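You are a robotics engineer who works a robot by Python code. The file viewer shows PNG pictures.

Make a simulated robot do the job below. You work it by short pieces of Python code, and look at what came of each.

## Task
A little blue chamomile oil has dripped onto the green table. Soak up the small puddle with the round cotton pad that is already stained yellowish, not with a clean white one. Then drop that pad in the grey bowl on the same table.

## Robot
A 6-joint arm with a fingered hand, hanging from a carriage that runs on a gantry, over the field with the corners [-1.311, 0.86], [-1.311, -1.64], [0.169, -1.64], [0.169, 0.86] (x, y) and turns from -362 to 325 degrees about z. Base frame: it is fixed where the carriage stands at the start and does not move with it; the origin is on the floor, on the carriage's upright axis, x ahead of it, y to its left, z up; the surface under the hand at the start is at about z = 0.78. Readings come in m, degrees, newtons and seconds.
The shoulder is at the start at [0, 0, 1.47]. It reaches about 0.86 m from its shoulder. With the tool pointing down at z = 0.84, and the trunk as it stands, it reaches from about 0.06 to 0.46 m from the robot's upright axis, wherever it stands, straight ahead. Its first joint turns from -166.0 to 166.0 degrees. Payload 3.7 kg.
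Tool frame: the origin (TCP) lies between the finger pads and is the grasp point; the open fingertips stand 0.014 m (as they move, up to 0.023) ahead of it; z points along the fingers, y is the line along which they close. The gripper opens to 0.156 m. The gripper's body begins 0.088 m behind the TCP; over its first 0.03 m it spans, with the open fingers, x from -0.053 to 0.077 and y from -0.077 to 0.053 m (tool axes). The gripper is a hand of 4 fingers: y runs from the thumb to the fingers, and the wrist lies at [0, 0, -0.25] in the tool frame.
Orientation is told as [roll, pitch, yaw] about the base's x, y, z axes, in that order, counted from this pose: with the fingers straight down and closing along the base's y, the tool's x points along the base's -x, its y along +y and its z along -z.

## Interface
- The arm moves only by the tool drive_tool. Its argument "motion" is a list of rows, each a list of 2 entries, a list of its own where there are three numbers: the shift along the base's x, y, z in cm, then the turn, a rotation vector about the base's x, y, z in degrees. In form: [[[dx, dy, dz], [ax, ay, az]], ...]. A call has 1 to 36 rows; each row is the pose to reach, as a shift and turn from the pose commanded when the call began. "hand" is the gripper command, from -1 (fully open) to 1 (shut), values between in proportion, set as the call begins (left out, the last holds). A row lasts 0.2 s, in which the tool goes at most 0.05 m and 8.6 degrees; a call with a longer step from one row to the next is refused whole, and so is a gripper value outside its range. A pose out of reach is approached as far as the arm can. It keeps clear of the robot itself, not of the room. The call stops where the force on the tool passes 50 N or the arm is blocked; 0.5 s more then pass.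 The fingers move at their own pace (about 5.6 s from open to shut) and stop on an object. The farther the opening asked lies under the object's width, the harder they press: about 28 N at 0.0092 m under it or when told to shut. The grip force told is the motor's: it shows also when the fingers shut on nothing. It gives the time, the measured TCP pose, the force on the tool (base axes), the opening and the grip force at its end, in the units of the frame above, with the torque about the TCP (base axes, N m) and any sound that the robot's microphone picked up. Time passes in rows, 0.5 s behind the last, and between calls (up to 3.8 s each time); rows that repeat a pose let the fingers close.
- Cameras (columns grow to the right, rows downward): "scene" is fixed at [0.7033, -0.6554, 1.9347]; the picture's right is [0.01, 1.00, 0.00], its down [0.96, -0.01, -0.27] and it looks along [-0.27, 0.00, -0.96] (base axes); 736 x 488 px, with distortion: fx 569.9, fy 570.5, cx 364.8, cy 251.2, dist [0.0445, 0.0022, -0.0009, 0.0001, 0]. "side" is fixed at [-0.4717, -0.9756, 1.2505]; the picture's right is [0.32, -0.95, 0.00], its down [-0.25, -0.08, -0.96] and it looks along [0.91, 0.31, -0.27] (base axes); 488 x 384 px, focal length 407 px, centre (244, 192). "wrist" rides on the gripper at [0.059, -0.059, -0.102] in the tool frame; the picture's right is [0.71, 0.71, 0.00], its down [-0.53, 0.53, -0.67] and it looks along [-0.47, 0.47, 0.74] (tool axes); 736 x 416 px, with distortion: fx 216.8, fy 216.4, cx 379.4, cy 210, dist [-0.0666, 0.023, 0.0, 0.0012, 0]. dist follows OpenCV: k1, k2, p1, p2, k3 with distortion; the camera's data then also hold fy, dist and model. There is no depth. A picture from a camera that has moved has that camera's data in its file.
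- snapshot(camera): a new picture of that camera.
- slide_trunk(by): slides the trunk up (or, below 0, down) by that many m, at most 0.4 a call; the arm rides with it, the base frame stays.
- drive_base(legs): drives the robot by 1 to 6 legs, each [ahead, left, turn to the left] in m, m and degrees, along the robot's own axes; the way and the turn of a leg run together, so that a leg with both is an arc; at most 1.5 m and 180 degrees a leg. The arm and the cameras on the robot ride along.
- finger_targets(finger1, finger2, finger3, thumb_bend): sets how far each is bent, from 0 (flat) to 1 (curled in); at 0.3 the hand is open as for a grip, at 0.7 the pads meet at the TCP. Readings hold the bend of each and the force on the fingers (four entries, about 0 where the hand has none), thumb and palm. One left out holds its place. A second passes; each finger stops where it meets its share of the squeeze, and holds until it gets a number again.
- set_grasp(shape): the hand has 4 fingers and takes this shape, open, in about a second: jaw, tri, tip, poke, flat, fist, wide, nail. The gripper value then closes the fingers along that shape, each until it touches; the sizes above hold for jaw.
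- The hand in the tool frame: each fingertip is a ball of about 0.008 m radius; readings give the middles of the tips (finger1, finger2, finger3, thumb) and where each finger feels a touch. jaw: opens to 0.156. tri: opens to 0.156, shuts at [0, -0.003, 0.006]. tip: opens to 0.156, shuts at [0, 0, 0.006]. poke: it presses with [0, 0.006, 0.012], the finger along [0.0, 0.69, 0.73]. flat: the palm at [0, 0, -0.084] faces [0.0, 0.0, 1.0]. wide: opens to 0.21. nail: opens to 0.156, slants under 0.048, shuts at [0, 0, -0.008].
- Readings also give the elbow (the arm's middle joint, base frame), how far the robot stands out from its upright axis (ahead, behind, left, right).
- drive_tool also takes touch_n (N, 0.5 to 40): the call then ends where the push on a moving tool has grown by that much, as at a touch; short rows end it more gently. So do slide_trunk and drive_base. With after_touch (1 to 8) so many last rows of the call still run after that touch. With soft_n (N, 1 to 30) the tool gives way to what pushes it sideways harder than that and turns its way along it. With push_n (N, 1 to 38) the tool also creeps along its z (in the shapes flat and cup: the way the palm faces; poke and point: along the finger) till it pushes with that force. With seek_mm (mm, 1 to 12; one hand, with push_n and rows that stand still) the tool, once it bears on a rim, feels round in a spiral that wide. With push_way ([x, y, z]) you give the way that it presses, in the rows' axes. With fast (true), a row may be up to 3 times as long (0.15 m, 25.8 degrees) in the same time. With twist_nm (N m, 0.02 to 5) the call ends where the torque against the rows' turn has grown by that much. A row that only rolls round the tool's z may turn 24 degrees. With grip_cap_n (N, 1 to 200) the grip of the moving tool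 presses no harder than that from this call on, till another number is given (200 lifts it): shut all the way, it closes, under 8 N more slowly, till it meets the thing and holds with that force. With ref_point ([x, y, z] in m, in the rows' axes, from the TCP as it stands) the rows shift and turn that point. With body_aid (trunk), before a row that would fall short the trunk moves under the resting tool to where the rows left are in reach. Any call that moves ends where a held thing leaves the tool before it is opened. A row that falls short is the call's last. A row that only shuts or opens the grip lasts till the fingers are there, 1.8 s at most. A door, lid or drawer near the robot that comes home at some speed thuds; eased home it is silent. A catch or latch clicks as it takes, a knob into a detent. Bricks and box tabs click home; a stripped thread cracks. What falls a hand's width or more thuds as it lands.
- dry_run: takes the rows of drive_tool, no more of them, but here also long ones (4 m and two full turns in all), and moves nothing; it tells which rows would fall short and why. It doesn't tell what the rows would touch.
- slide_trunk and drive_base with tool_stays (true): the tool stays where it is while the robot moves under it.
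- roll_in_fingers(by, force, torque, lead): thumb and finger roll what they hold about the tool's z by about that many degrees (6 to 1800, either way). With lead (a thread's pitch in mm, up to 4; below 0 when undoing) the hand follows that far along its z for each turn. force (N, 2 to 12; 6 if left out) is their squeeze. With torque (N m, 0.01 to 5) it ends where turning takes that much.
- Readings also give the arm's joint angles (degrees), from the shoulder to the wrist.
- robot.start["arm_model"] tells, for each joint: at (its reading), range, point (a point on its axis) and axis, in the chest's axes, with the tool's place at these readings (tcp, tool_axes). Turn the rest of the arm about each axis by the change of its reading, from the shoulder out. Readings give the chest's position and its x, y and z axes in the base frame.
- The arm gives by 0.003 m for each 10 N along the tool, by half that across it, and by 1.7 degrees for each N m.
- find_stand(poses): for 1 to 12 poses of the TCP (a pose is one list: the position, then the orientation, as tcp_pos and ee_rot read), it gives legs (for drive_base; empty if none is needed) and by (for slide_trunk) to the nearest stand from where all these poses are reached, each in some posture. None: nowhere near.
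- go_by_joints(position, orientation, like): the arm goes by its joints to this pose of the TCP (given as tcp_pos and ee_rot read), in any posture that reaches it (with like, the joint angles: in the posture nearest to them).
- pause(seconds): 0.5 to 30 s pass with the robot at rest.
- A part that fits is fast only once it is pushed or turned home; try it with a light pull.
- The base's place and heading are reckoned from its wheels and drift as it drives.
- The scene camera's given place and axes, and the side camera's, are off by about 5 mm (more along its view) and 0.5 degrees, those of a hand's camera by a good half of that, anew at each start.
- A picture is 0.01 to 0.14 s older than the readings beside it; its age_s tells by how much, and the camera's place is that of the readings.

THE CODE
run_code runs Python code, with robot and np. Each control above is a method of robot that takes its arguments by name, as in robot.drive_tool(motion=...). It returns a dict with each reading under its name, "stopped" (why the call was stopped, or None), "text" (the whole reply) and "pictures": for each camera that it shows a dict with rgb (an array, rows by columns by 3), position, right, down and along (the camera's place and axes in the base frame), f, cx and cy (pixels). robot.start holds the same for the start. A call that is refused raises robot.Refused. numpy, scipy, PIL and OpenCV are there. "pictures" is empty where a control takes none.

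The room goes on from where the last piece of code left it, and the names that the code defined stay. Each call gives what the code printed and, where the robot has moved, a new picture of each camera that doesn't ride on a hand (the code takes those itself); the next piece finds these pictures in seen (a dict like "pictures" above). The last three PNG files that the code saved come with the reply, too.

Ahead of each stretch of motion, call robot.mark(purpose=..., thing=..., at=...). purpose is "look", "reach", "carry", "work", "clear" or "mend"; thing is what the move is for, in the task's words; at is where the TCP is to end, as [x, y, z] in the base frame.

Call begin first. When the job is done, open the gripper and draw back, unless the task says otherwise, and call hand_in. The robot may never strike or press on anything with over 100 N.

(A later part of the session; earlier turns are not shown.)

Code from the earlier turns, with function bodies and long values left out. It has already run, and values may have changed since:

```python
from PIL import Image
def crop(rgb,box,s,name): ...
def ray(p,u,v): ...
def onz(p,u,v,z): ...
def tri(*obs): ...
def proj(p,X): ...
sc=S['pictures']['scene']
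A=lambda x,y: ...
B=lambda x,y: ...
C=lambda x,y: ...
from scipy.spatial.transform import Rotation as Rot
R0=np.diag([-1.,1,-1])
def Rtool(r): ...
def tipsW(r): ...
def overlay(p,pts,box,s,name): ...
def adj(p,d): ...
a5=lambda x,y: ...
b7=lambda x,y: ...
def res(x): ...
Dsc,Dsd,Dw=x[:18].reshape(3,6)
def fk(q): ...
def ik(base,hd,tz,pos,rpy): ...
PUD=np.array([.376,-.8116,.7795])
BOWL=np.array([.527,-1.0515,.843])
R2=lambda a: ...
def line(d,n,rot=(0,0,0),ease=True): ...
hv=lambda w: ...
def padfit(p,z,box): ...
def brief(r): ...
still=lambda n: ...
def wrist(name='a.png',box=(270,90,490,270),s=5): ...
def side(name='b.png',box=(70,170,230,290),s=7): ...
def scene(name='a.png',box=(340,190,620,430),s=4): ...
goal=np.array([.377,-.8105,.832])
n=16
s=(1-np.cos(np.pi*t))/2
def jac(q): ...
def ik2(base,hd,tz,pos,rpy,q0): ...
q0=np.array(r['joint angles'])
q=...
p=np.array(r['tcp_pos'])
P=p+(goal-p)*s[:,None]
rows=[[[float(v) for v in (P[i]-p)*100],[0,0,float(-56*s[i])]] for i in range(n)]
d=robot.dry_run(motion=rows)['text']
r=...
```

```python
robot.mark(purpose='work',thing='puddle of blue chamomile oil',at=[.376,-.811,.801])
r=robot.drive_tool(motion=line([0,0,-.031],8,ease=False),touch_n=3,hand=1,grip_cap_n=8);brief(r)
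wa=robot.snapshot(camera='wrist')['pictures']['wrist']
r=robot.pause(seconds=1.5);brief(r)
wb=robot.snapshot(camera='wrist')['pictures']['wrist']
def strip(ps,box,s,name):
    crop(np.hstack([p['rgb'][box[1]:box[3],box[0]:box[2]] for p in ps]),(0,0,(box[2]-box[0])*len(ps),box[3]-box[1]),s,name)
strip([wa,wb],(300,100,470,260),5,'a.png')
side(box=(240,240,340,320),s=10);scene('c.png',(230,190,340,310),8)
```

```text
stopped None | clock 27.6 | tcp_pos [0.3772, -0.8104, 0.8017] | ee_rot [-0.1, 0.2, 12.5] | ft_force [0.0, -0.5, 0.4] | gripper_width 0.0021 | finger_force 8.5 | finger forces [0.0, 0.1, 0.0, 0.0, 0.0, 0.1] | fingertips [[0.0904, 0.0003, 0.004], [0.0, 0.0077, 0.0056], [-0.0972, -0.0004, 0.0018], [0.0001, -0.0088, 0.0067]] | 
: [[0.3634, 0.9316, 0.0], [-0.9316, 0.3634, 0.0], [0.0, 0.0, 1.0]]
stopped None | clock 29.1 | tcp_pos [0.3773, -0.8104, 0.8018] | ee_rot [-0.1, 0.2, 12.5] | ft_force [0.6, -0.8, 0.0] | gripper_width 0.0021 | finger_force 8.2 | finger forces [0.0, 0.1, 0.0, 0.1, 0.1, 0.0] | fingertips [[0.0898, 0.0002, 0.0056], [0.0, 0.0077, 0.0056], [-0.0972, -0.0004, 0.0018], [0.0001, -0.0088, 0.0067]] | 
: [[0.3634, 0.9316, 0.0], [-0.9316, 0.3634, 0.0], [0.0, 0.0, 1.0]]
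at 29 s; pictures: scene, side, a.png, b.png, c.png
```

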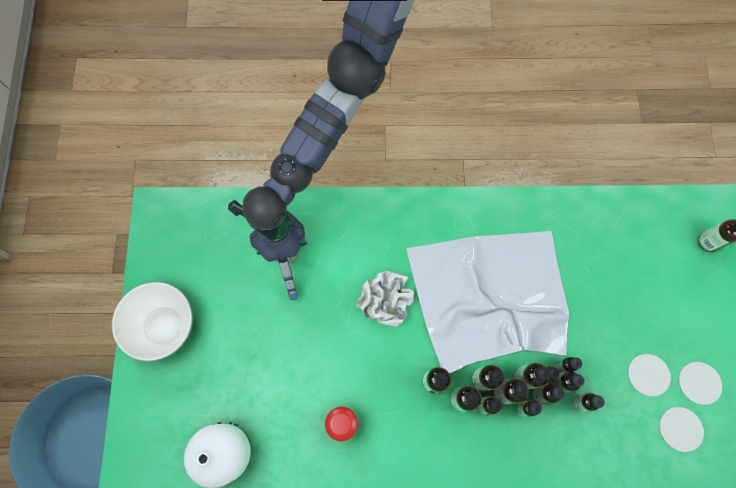

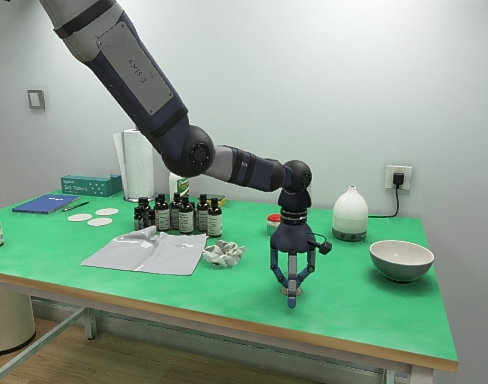

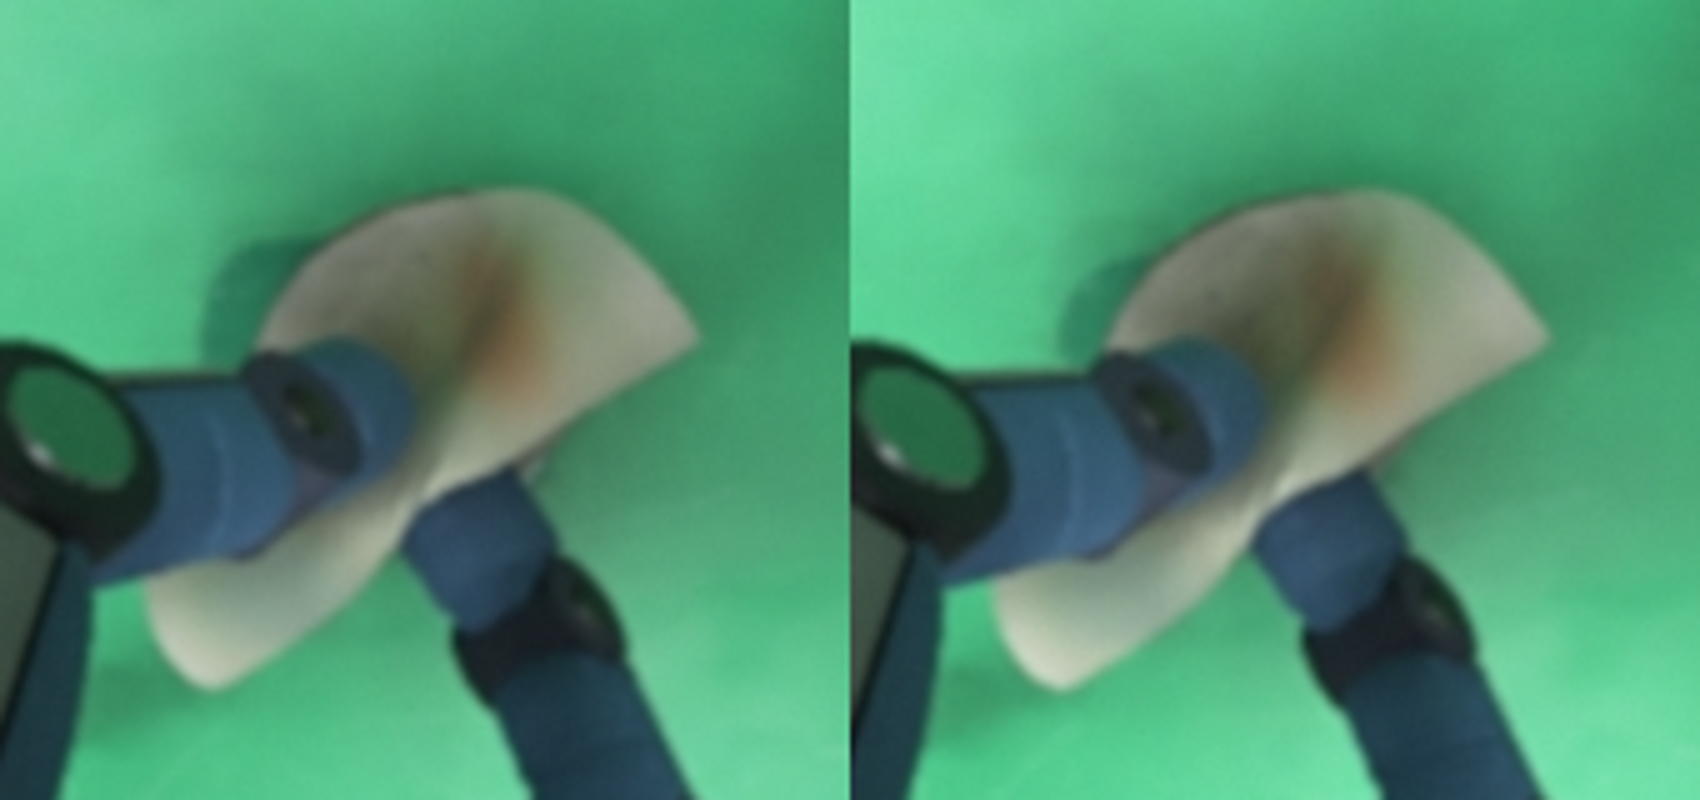

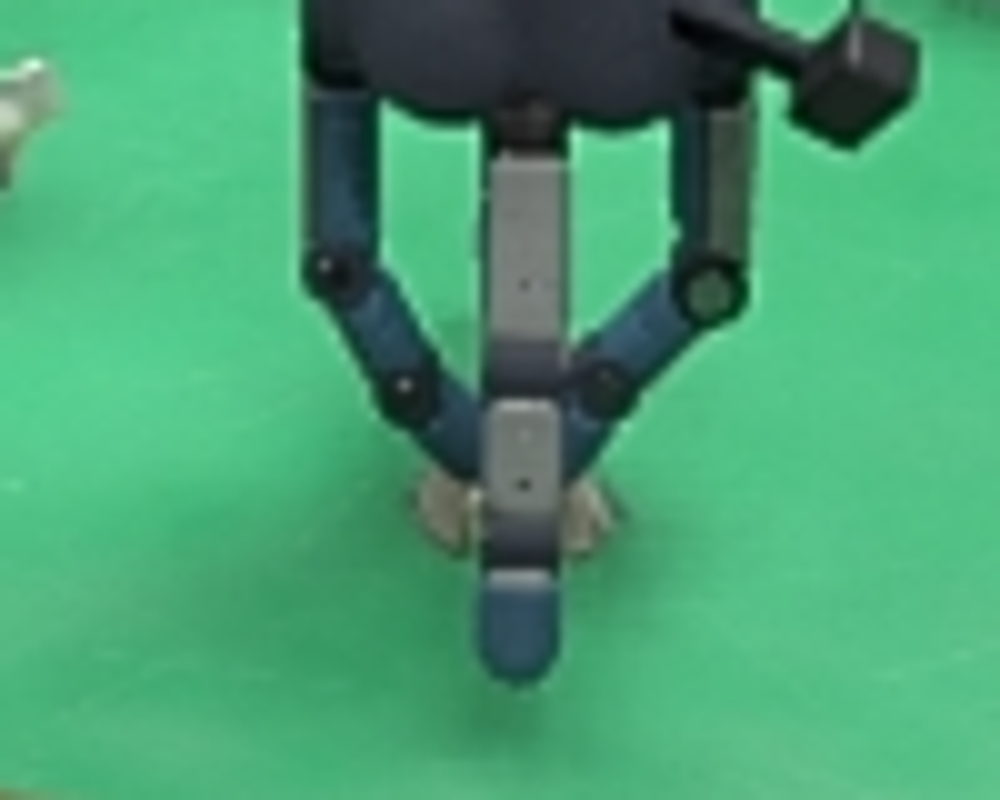

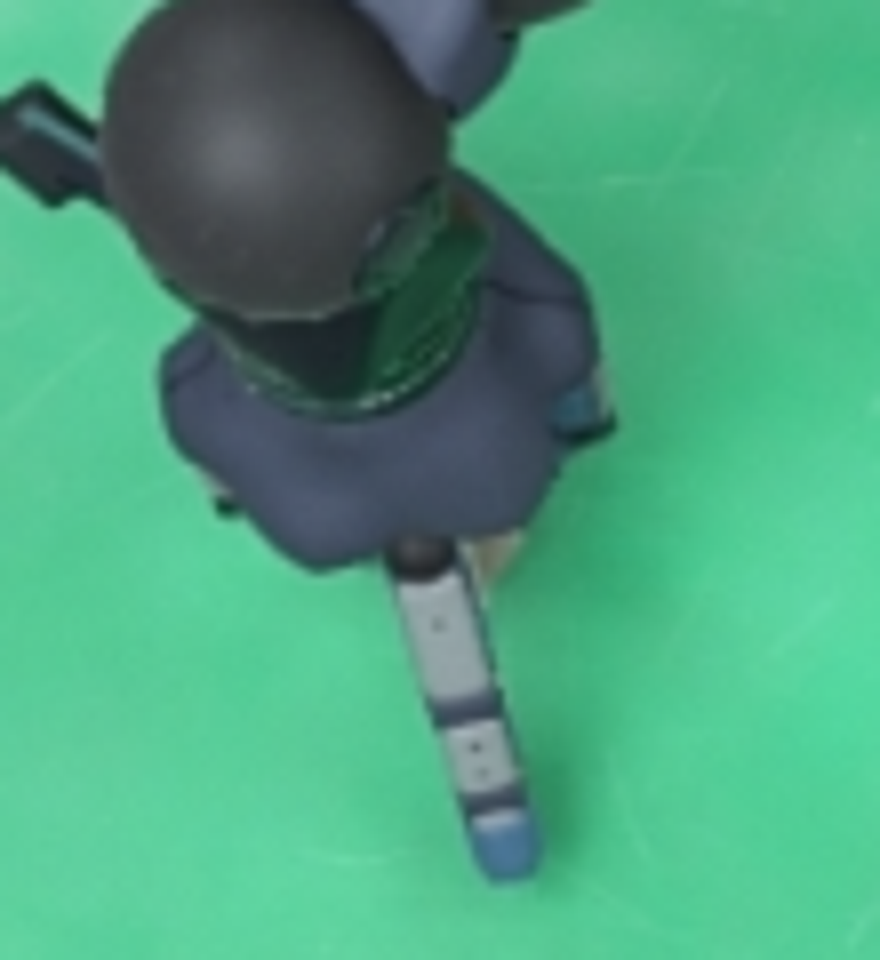

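```python
r=robot.drive_tool(motion=line([0,0,-.009],4,ease=False),touch_n=1.5);brief(r)
wc=robot.snapshot(camera='wrist')['pictures']['wrist']
n=32;t=np.arange(1,n+1)/n
amp=np.minimum(1,np.minimum(t/.14,(1-t)/.14));amp=np.sin(amp*np.pi/2)
ang=np.radians(-150+480*t)
L=np.stack([.013*amp*np.cos(ang),.018*amp*np.sin(ang)],1)@R2(np.radians(12.5)).T
rows=[[[float(a*100),float(b*100),0],[0,0,0]] for a,b in L]
d=robot.dry_run(motion=rows)['text'];print(d)
if d.startswith('every row'):
    r=robot.drive_tool(motion=rows,push_n=2);print(r['text'])
wd=robot.snapshot(camera='wrist')['pictures']['wrist']
strip([wc,wd],(300,100,470,260),5,'a.png')
side(box=(240,240,340,320),s=10)
```

```text
stopped stopped in row 4: the force on the tool changed by as much as was asked; the commanded pose now lies on the row's line, as far along as the tool got | clock 30.5 | tcp_pos [0.3784, -0.8102, 0.7972] | ee_rot [-0.1, 0.2, 12.5] | ft_force [-0.6, -0.2, 0.8] | gripper_width 0.002 | finger_force 8.2 | finger forces [0.1, 0.1, 0.1, 0.1, 0.1, 0.1] | fingertips [[0.0898, 0.0002, 0.0056], [0.0, 0.0077, 0.0056], [-0.0987, -0.0001, 0.0015], [0.0008, -0.0082, 0.0059]] | 
stopped in row 4: the force on the tool changed by as much as was asked; the commanded pose now lies on the row's line, as far along as the tool got
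every row is in reach
fingertips at the last pose, as now bent (base frame): [[0.29, -0.83, 0.791], [0.376, -0.803, 0.79], [0.473, -0.789, 0.794], [0.379, -0.818, 0.79]]
clock: 37.3
tcp_pos: [0.3798, -0.8115, 0.7966]
ee_rot: [-0.2, 0.1, 12.5]
ft_force: [-0.2, -1.1, 2.8]
ft_torque: [-0.01, 0.02, -0.01]
gripper_width: 0.002
finger_force: 7.6
shape: tip
bend: [0.27, 0.7, 0.18, 0.69]
finger forces: [0.0, 0.0, 0.0, 0.0, 0.0, 0.1]
fingertips: [[0.0898, 0.0002, 0.0056], [0.0, 0.0077, 0.0056], [-0.0983, 0.0005, 0.0008], [0.0008, -0.0082, 0.0059]]
joint angles: [104.4, 28.9, 0.0, 49.5, 1.4, -78.3, -139.6]
elbow: [0.1758, -0.6627, 1.1332]
joints allow a turn about the tool's z of: [310.0, -30.0]
trunk travel left (down, up): [-0.481, 0.198]
robot x, y, heading: [0.0141, -0.5466, 68.4]
stands out: [0.287, 0.225, 0.094, 0.529]
chest position: [0.0171, -0.547, 1.4145]
chest axes: [[0.3634, 0.9316, -0.0001], [-0.9316, 0.3634, -0.0002], [-0.0002, 0.0002, 1.0]]
at 37 s; pictures: scene, side, a.png, b.png
```

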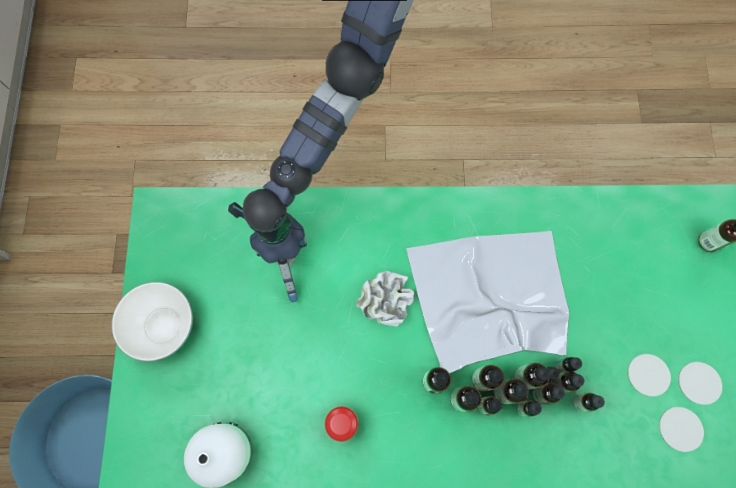

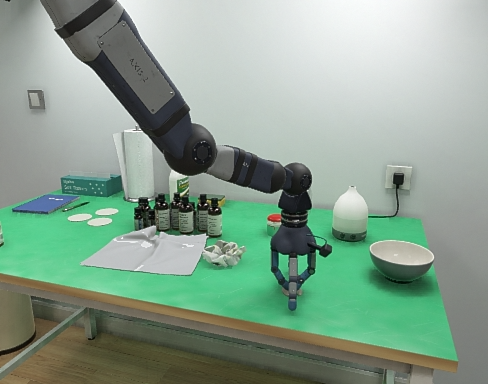

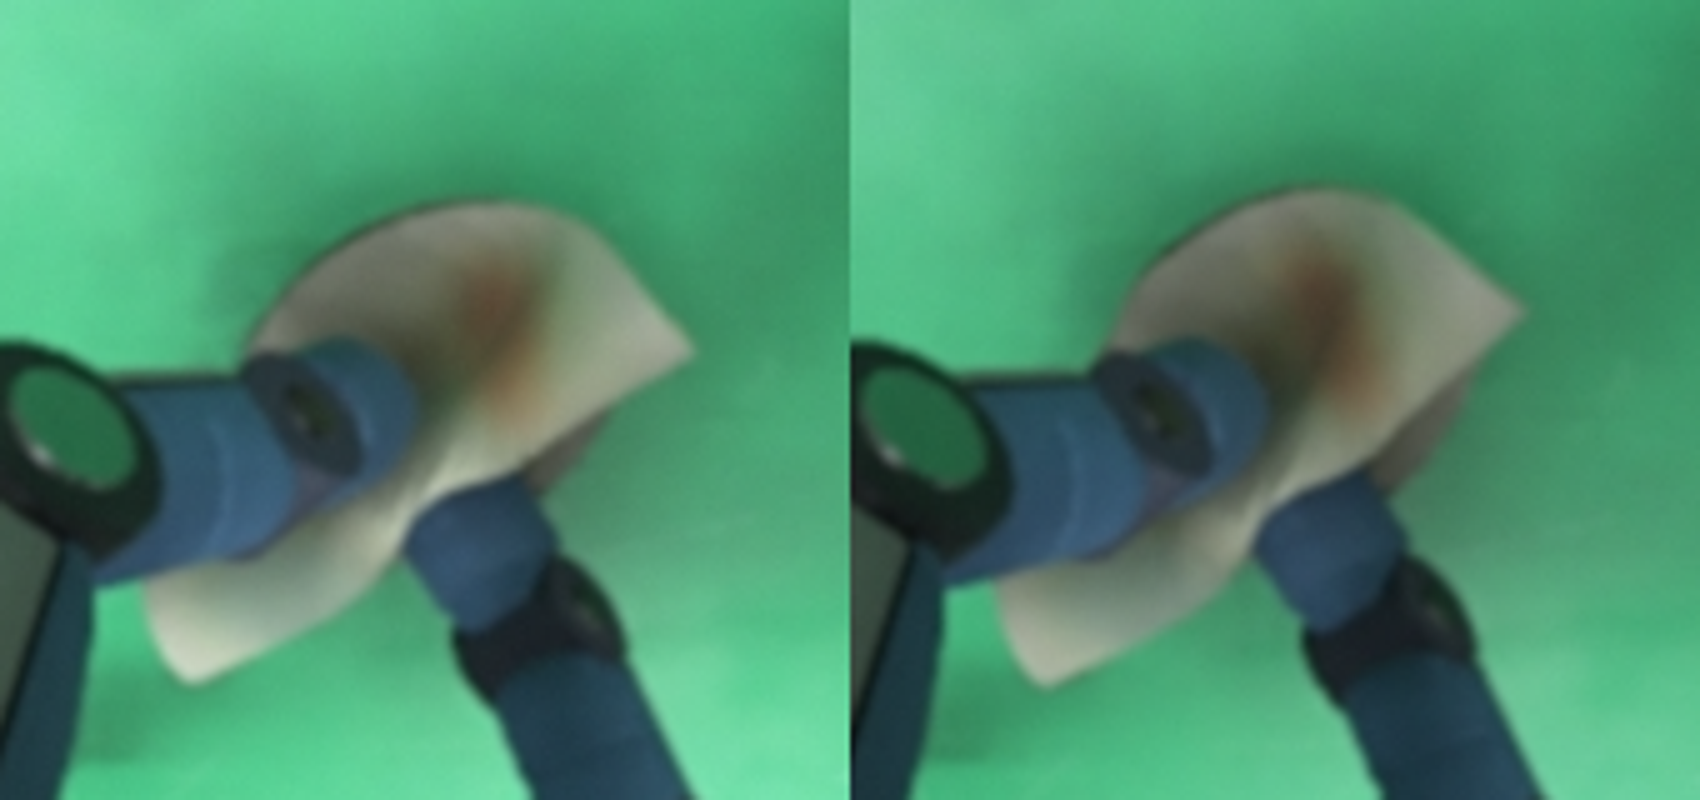

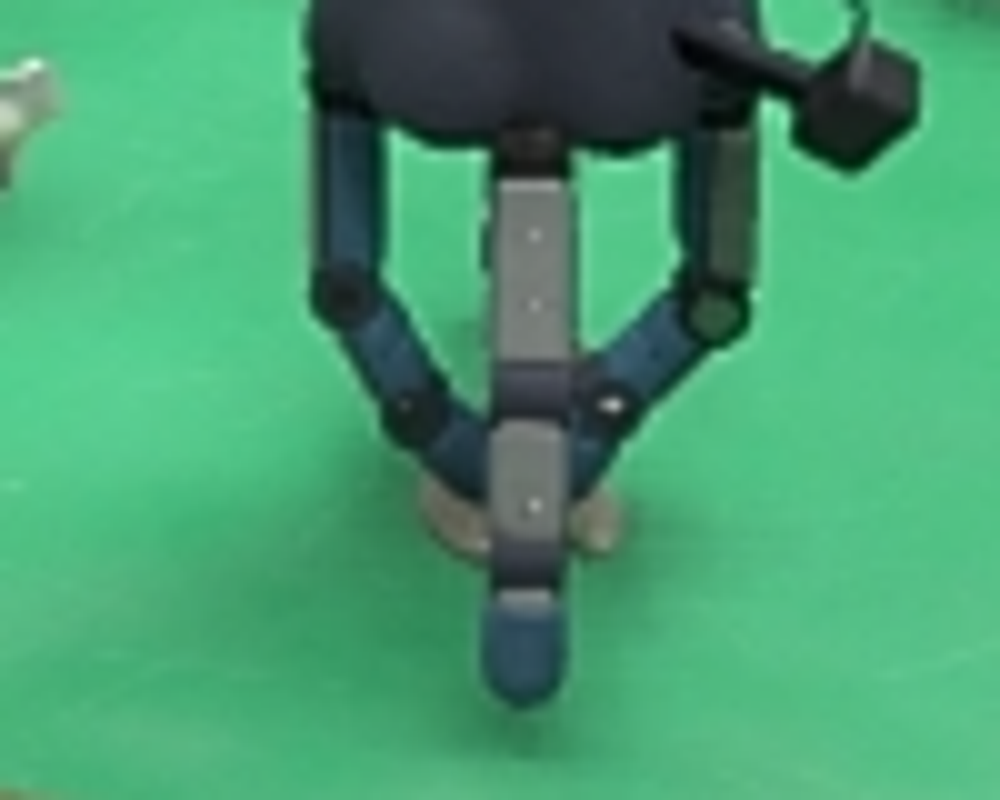

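```python
robot.mark(purpose='carry',thing='stained cotton pad',at=[.527,-1.051,.867])
n=8;t=np.arange(1,n+1)/n;s=(1-np.cos(np.pi*t))/2
rows=[[[float(3.5*k**1.7),float(-5.6*k**1.7),float(10*k)],[0,0,0]] for k in s]
d=robot.dry_run(motion=rows)['text'];print(d)
if d.startswith('every row'):
    r=robot.drive_tool(motion=rows);print(r['text'])
we=robot.snapshot(camera='wrist')['pictures']['wrist']
ring=[PUD+[.045*np.cos(a),.045*np.sin(a),0] for a in np.arange(0,6.28,.785)]
overlay(adj(we,Dw),ring,(300,20,600,260),4,'a.png')
side(box=(240,230,350,320),s=10);scene('c.png',(220,190,340,310),8)
```

```text
every row is in reach
fingertips at the last pose, as now bent (base frame): [[0.325, -0.886, 0.891], [0.411, -0.858, 0.89], [0.509, -0.845, 0.895], [0.415, -0.874, 0.89]]
clock: 39.4
tcp_pos: [0.4137, -0.8657, 0.8976]
ee_rot: [-0.1, 0.0, 12.5]
ft_force: [0.3, 0.0, 0.5]
ft_torque: [-0.03, 0.03, 0.03]
gripper_width: 0.002
finger_force: 7.7
shape: tip
bend: [0.27, 0.7, 0.18, 0.69]
finger forces: [0.1, 0.1, 0.0, 0.1, 0.0, 0.0]
fingertips: [[0.0898, 0.0002, 0.0056], [0.0, 0.0077, 0.0056], [-0.0983, 0.0005, 0.0008], [0.0008, -0.0082, 0.0059]]
joint angles: [107.6, 39.3, 0.0, 52.4, -1.3, -91.7, -140.1]
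elbow: [0.2052, -0.7007, 1.1757]
joints allow a turn about the tool's z of: [340.0, -50.0]
trunk travel left (down, up): [-0.481, 0.198]
robot x, y, heading: [0.014, -0.5466, 68.4]
stands out: [0.287, 0.264, 0.094, 0.581]
chest position: [0.0169, -0.5468, 1.4145]
chest axes: [[0.3634, 0.9316, 0.0], [-0.9316, 0.3634, 0.0], [0.0, 0.0, 1.0]]
at 39 s; pictures: scene, side, a.png, b.png, c.png
```

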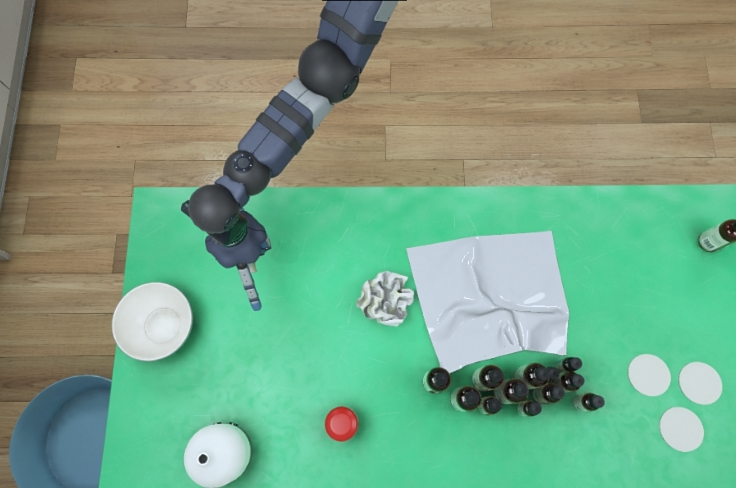

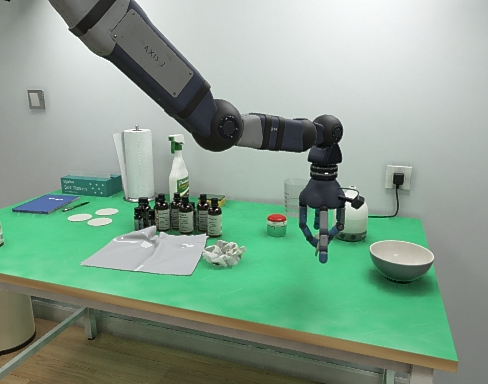

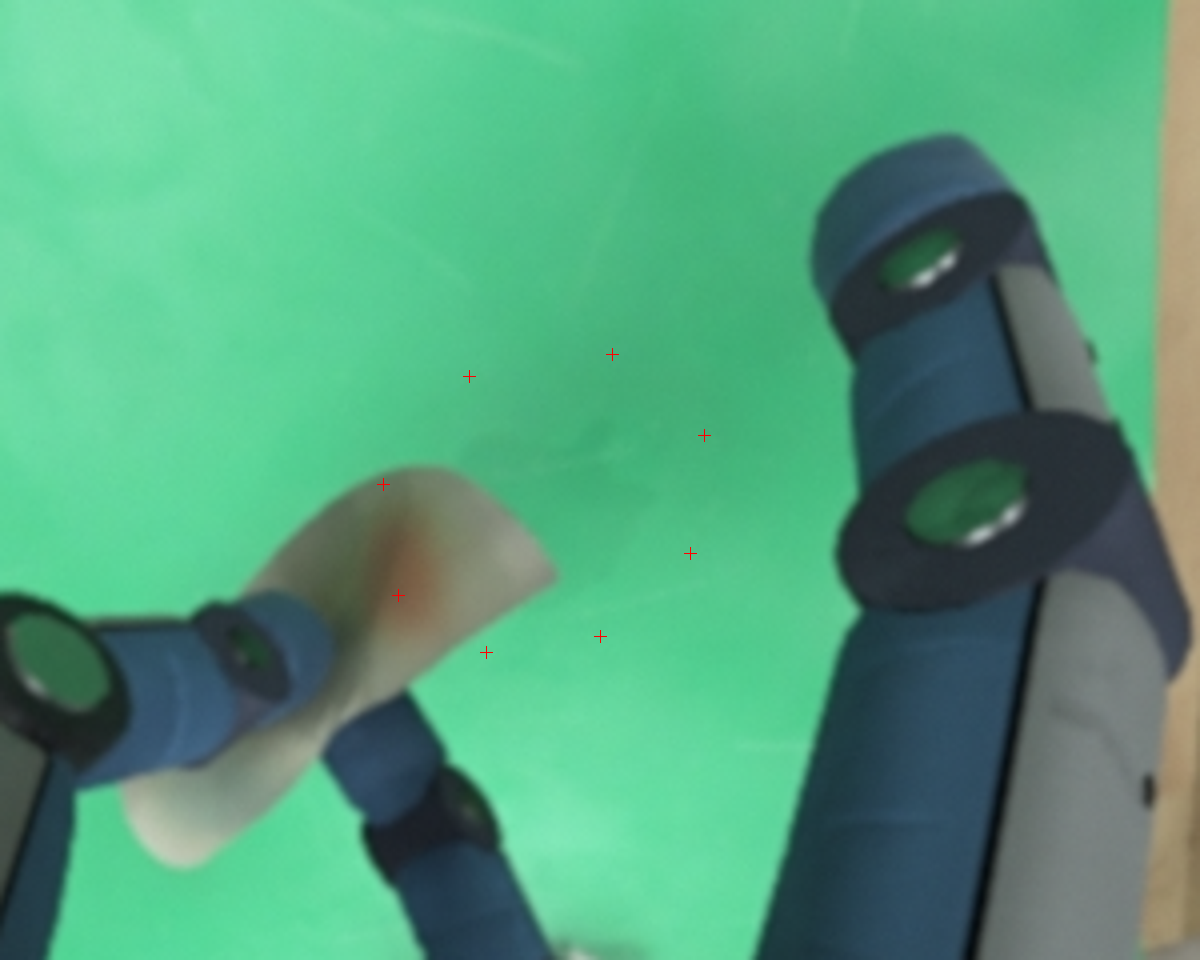

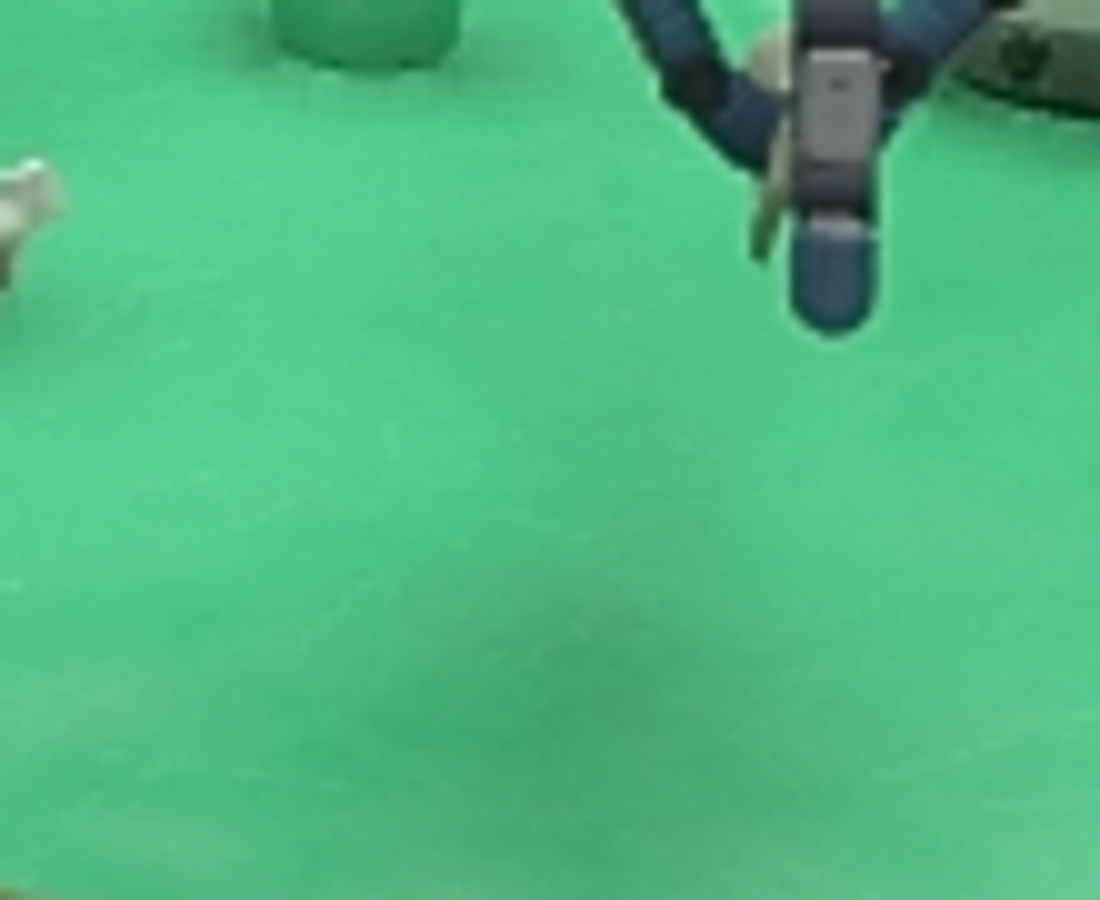

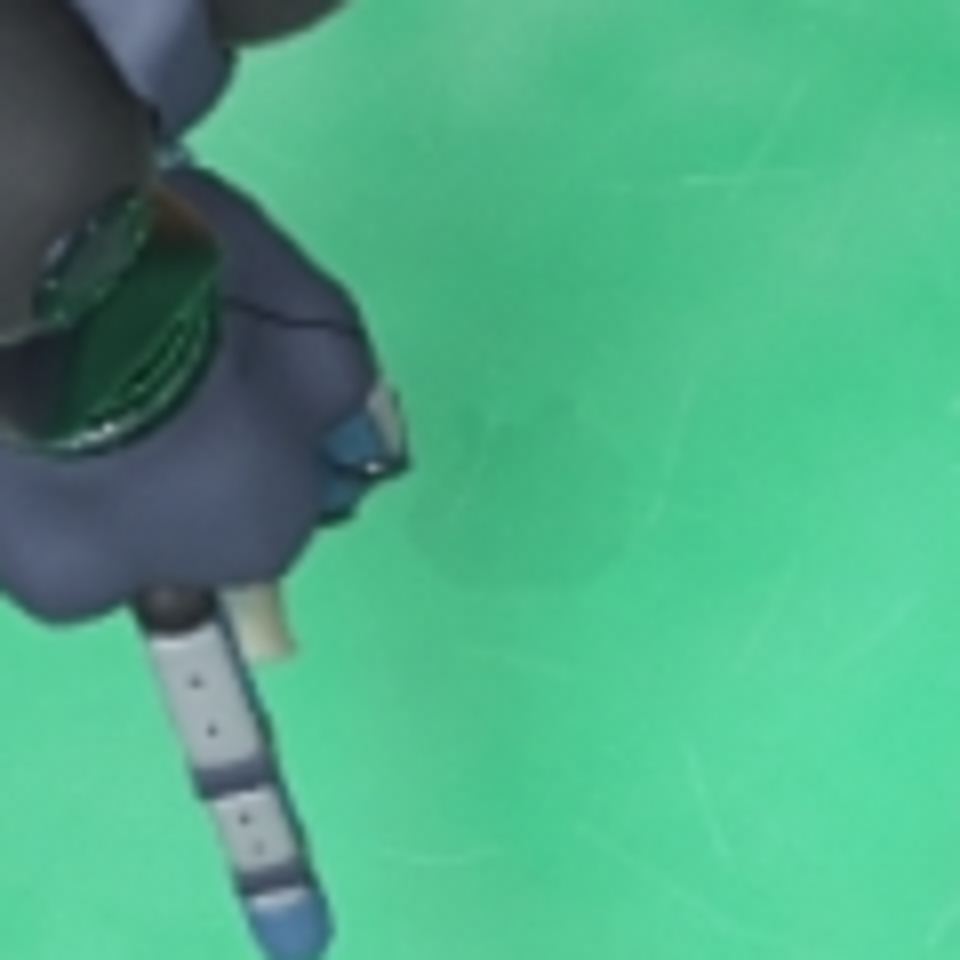

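```python
ims=[robot.snapshot(camera='scene')['pictures']['scene']['rgb'].astype(float) for _ in range(4)]
M=np.mean(ims,0)
def contrast(im):
    yy,xx=np.mgrid[232:274,270:308];rr=np.hypot(xx-285,yy-252.5)
    Am=np.stack([np.ones_like(xx),xx-285,yy-252,(xx-285)**2,(yy-252)**2,(xx-285)*(yy-252)],-1).astype(float)
    sub=im[232:274,270:308];bg=(rr>16)&(sub[...,1]>150)
    out=np.stack([sub[...,c]/(Am@np.linalg.lstsq(Am[bg],sub[...,c][bg],rcond=None)[0]) for c in range(3)],-1)
    return out,out[rr<8].mean(0)
c0,m0=contrast(sc['rgb'].astype(float));c1,m1=contrast(M);print(m0,m1)
v=np.hstack([np.clip(128+(c0[...,1]-1)*400,0,255),np.clip(128+(c1[...,1]-1)*2000,0,255)]).astype(np.uint8)
Image.fromarray(v).resize((v.shape[1]*14,v.shape[0]*14),Image.BICUBIC).save('a.png')
W=np.mean([robot.snapshot(camera='wrist')['pictures']['wrist']['rgb'].astype(float) for _ in range(4)],0)[90:200,390:500,1]
v=np.clip(128+(W-np.median(W))*6,0,255).astype(np.uint8);Image.fromarray(v).resize((880,880),Image.BICUBIC).save('b.png')
```

```text
[0.5485 0.7252 0.7357] [0.9625 0.9672 0.9681]
at 39 s; pictures: a.png, b.png
```

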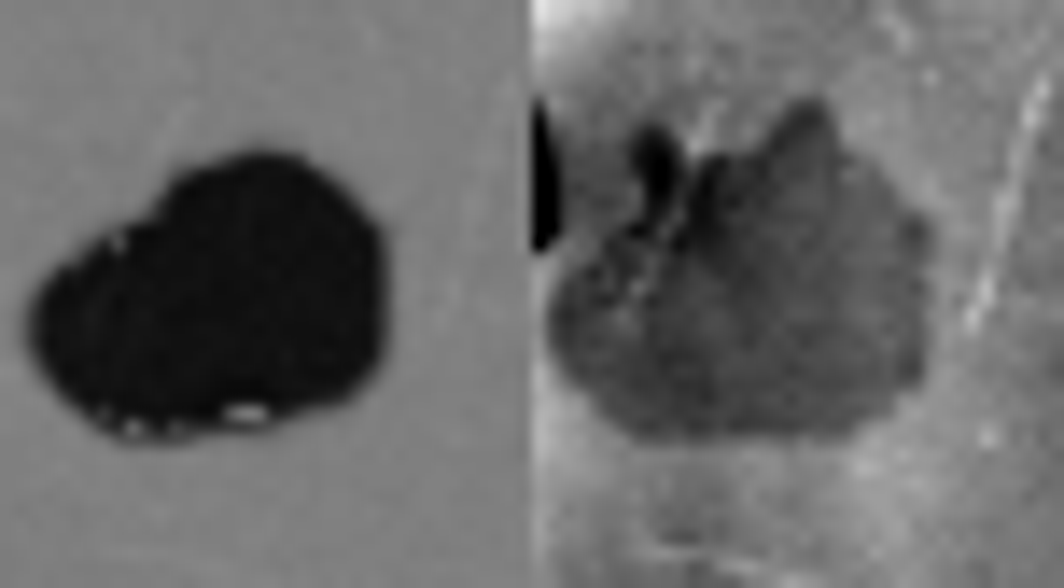

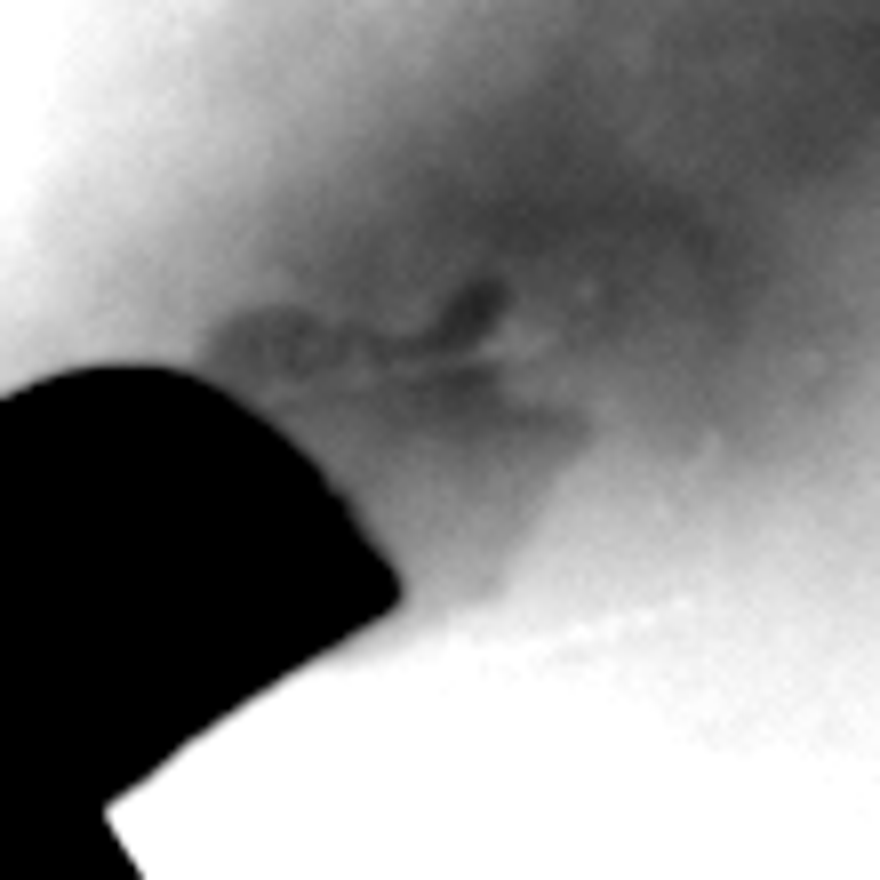

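```python
p=np.array(r['tcp_pos']);leg=R2(-np.radians(68.7))@(BOWL[:2]-p[:2]);print(leg)
r=robot.drive_base(legs=[[float(leg[0]),float(leg[1]),0]]);print(r['text'])
wf=robot.snapshot(camera='wrist')['pictures']['wrist']
ring=[BOWL+[.075*np.cos(a),.075*np.sin(a),0] for a in np.arange(0,6.28,.3927)]
overlay(adj(wf,Dw),ring,(0,0,736,416),2,'a.png')
side(box=(330,170,470,300),s=7);scene('c.png',(50,220,230,390),5)
```

```text
[-0.132  -0.1731]
clock: 41.2
tcp_pos: [0.5282, -1.0523, 0.8969]
ee_rot: [-0.1, 0.0, 12.7]
ft_force: [-0.4, 0.3, 0.1]
ft_torque: [-0.01, 0.01, 0.01]
gripper_width: 0.002
finger_force: 7.9
shape: tip
bend: [0.27, 0.7, 0.18, 0.69]
finger forces: [0.0, 0.0, 0.1, 0.0, 0.1, 0.0]
fingertips: [[0.0898, 0.0002, 0.0056], [0.0, 0.0077, 0.0056], [-0.0983, 0.0005, 0.0008], [0.0008, -0.0082, 0.0059]]
joint angles: [107.6, 39.2, 0.0, 52.7, -1.5, -91.8, -140.1]
elbow: [0.3173, -0.883, 1.1768]
trunk travel left (down, up): [-0.481, 0.198]
robot x, y, heading: [0.1282, -0.7316, 68.5]
stands out: [0.287, 0.264, 0.094, 0.581]
chest position: [0.1315, -0.7341, 1.4148]
chest axes: [[0.3621, 0.9321, 0.0], [-0.9321, 0.3621, -0.0001], [0.0, 0.0, 1.0]]
at 41 s; pictures: scene, side, a.png, b.png, c.png
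```

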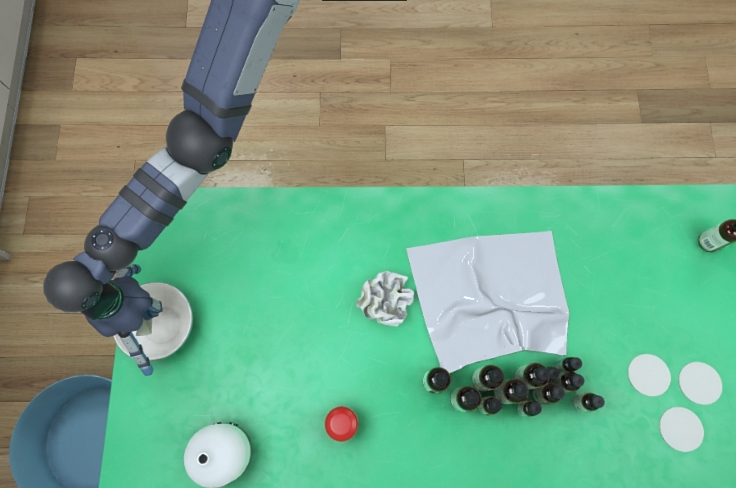

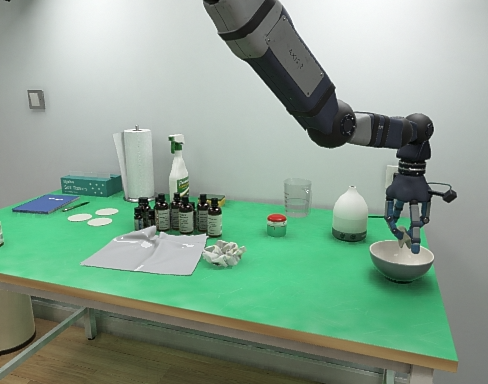

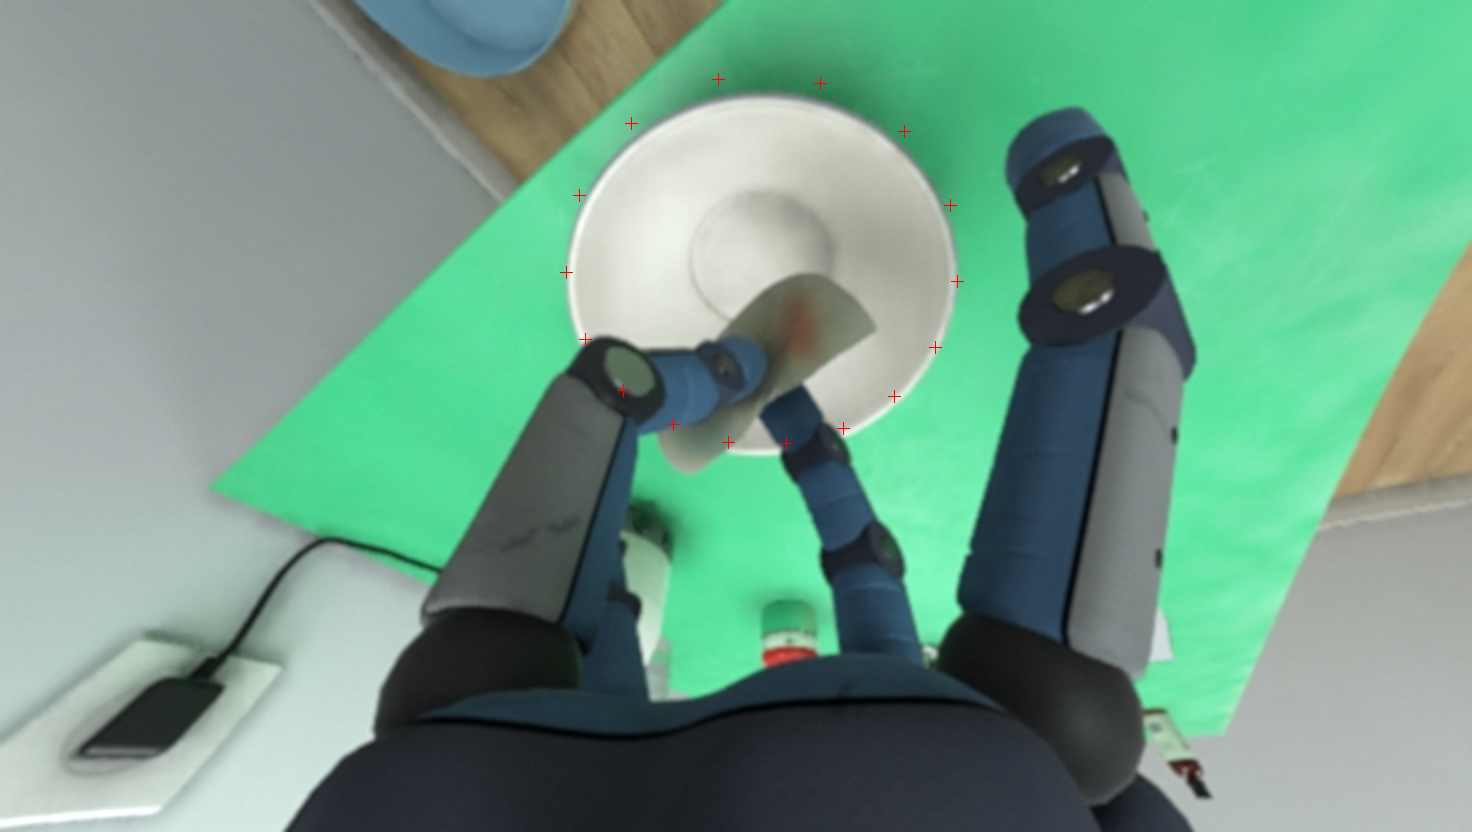

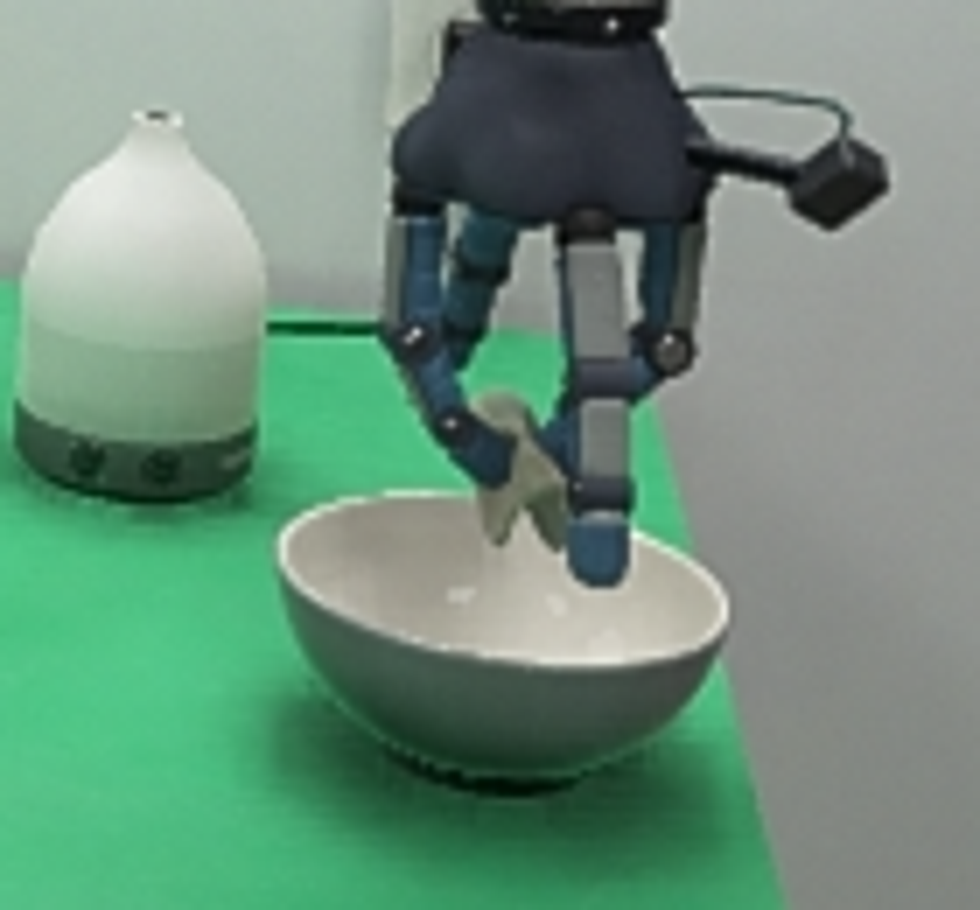

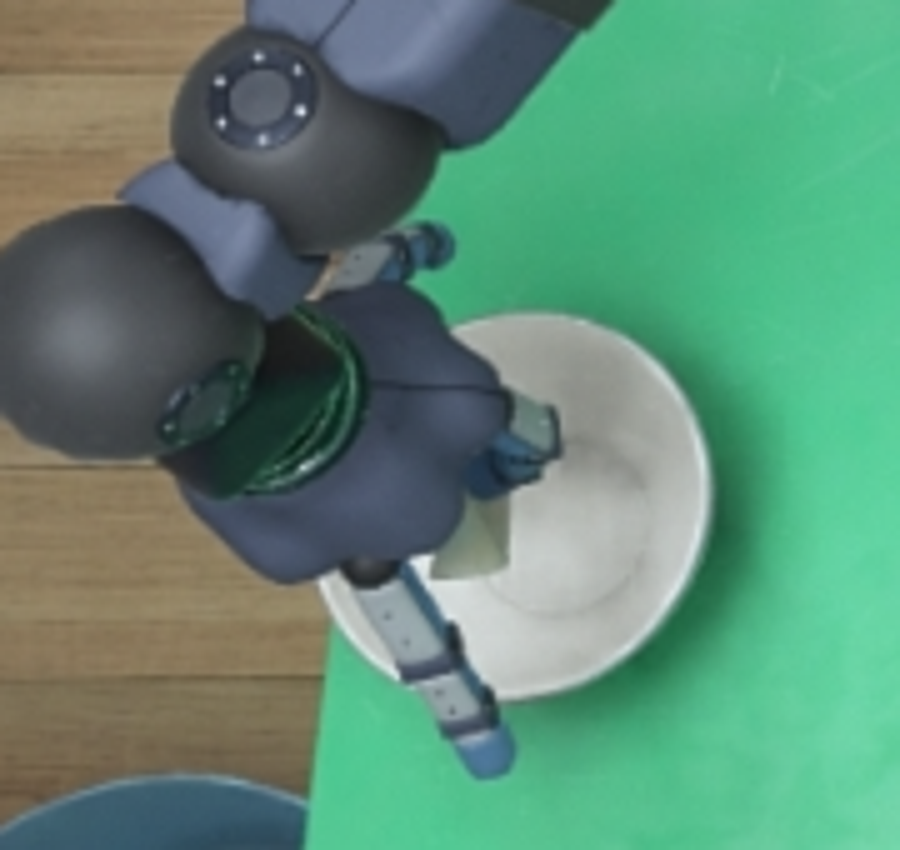

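```python
r=robot.drive_tool(motion=line([0,.001,-.026],4),touch_n=4);brief(r)
robot.mark(purpose='clear',thing='stained cotton pad in the grey bowl',at=[.528,-1.051,1.01])
r=robot.drive_tool(motion=still(1),hand=-1);brief(r)
wrist('a.png',(220,30,540,290),3);side(box=(330,170,470,300),s=7)
```

```text
stopped None | clock 42.8 | tcp_pos [0.5287, -1.0511, 0.8703] | ee_rot [-0.1, 0.0, 12.6] | ft_force [-0.3, -0.1, -0.1] | gripper_width 0.002 | finger_force 8.2 | finger forces [0.0, 0.0, 0.1, 0.0, 0.1, 0.0] | fingertips [[0.0898, 0.0002, 0.0056], [0.0, 0.0077, 0.0056], [-0.0983, 0.0005, 0.0008], [0.0008, -0.0082, 0.0059]] | 
: [[0.3621, 0.9321, 0.0], [-0.9321, 0.3621, 0.0], [0.0, 0.0, 1.0]]
stopped None | clock 44.2 | tcp_pos [0.5287, -1.0511, 0.8704] | ee_rot [-0.1, 0.0, 12.6] | ft_force [-0.2, 0.6, -0.4] | gripper_width 0.1557 | finger_force 0.0 | finger forces [0.1, 0.0, 0.0, 0.0, 0.0, 0.0] | fingertips [[0.1138, 0.0011, -0.0111], [-0.0006, 0.0853, 0.0063], [-0.1084, 0.0, -0.006], [-0.0001, -0.0863, 0.0062]] | 
: [[0.3621, 0.9321, 0.0], [-0.9321, 0.3621, 0.0], [0.0, 0.0, 1.0]]
at 44 s; pictures: scene, side, a.png, b.png
```

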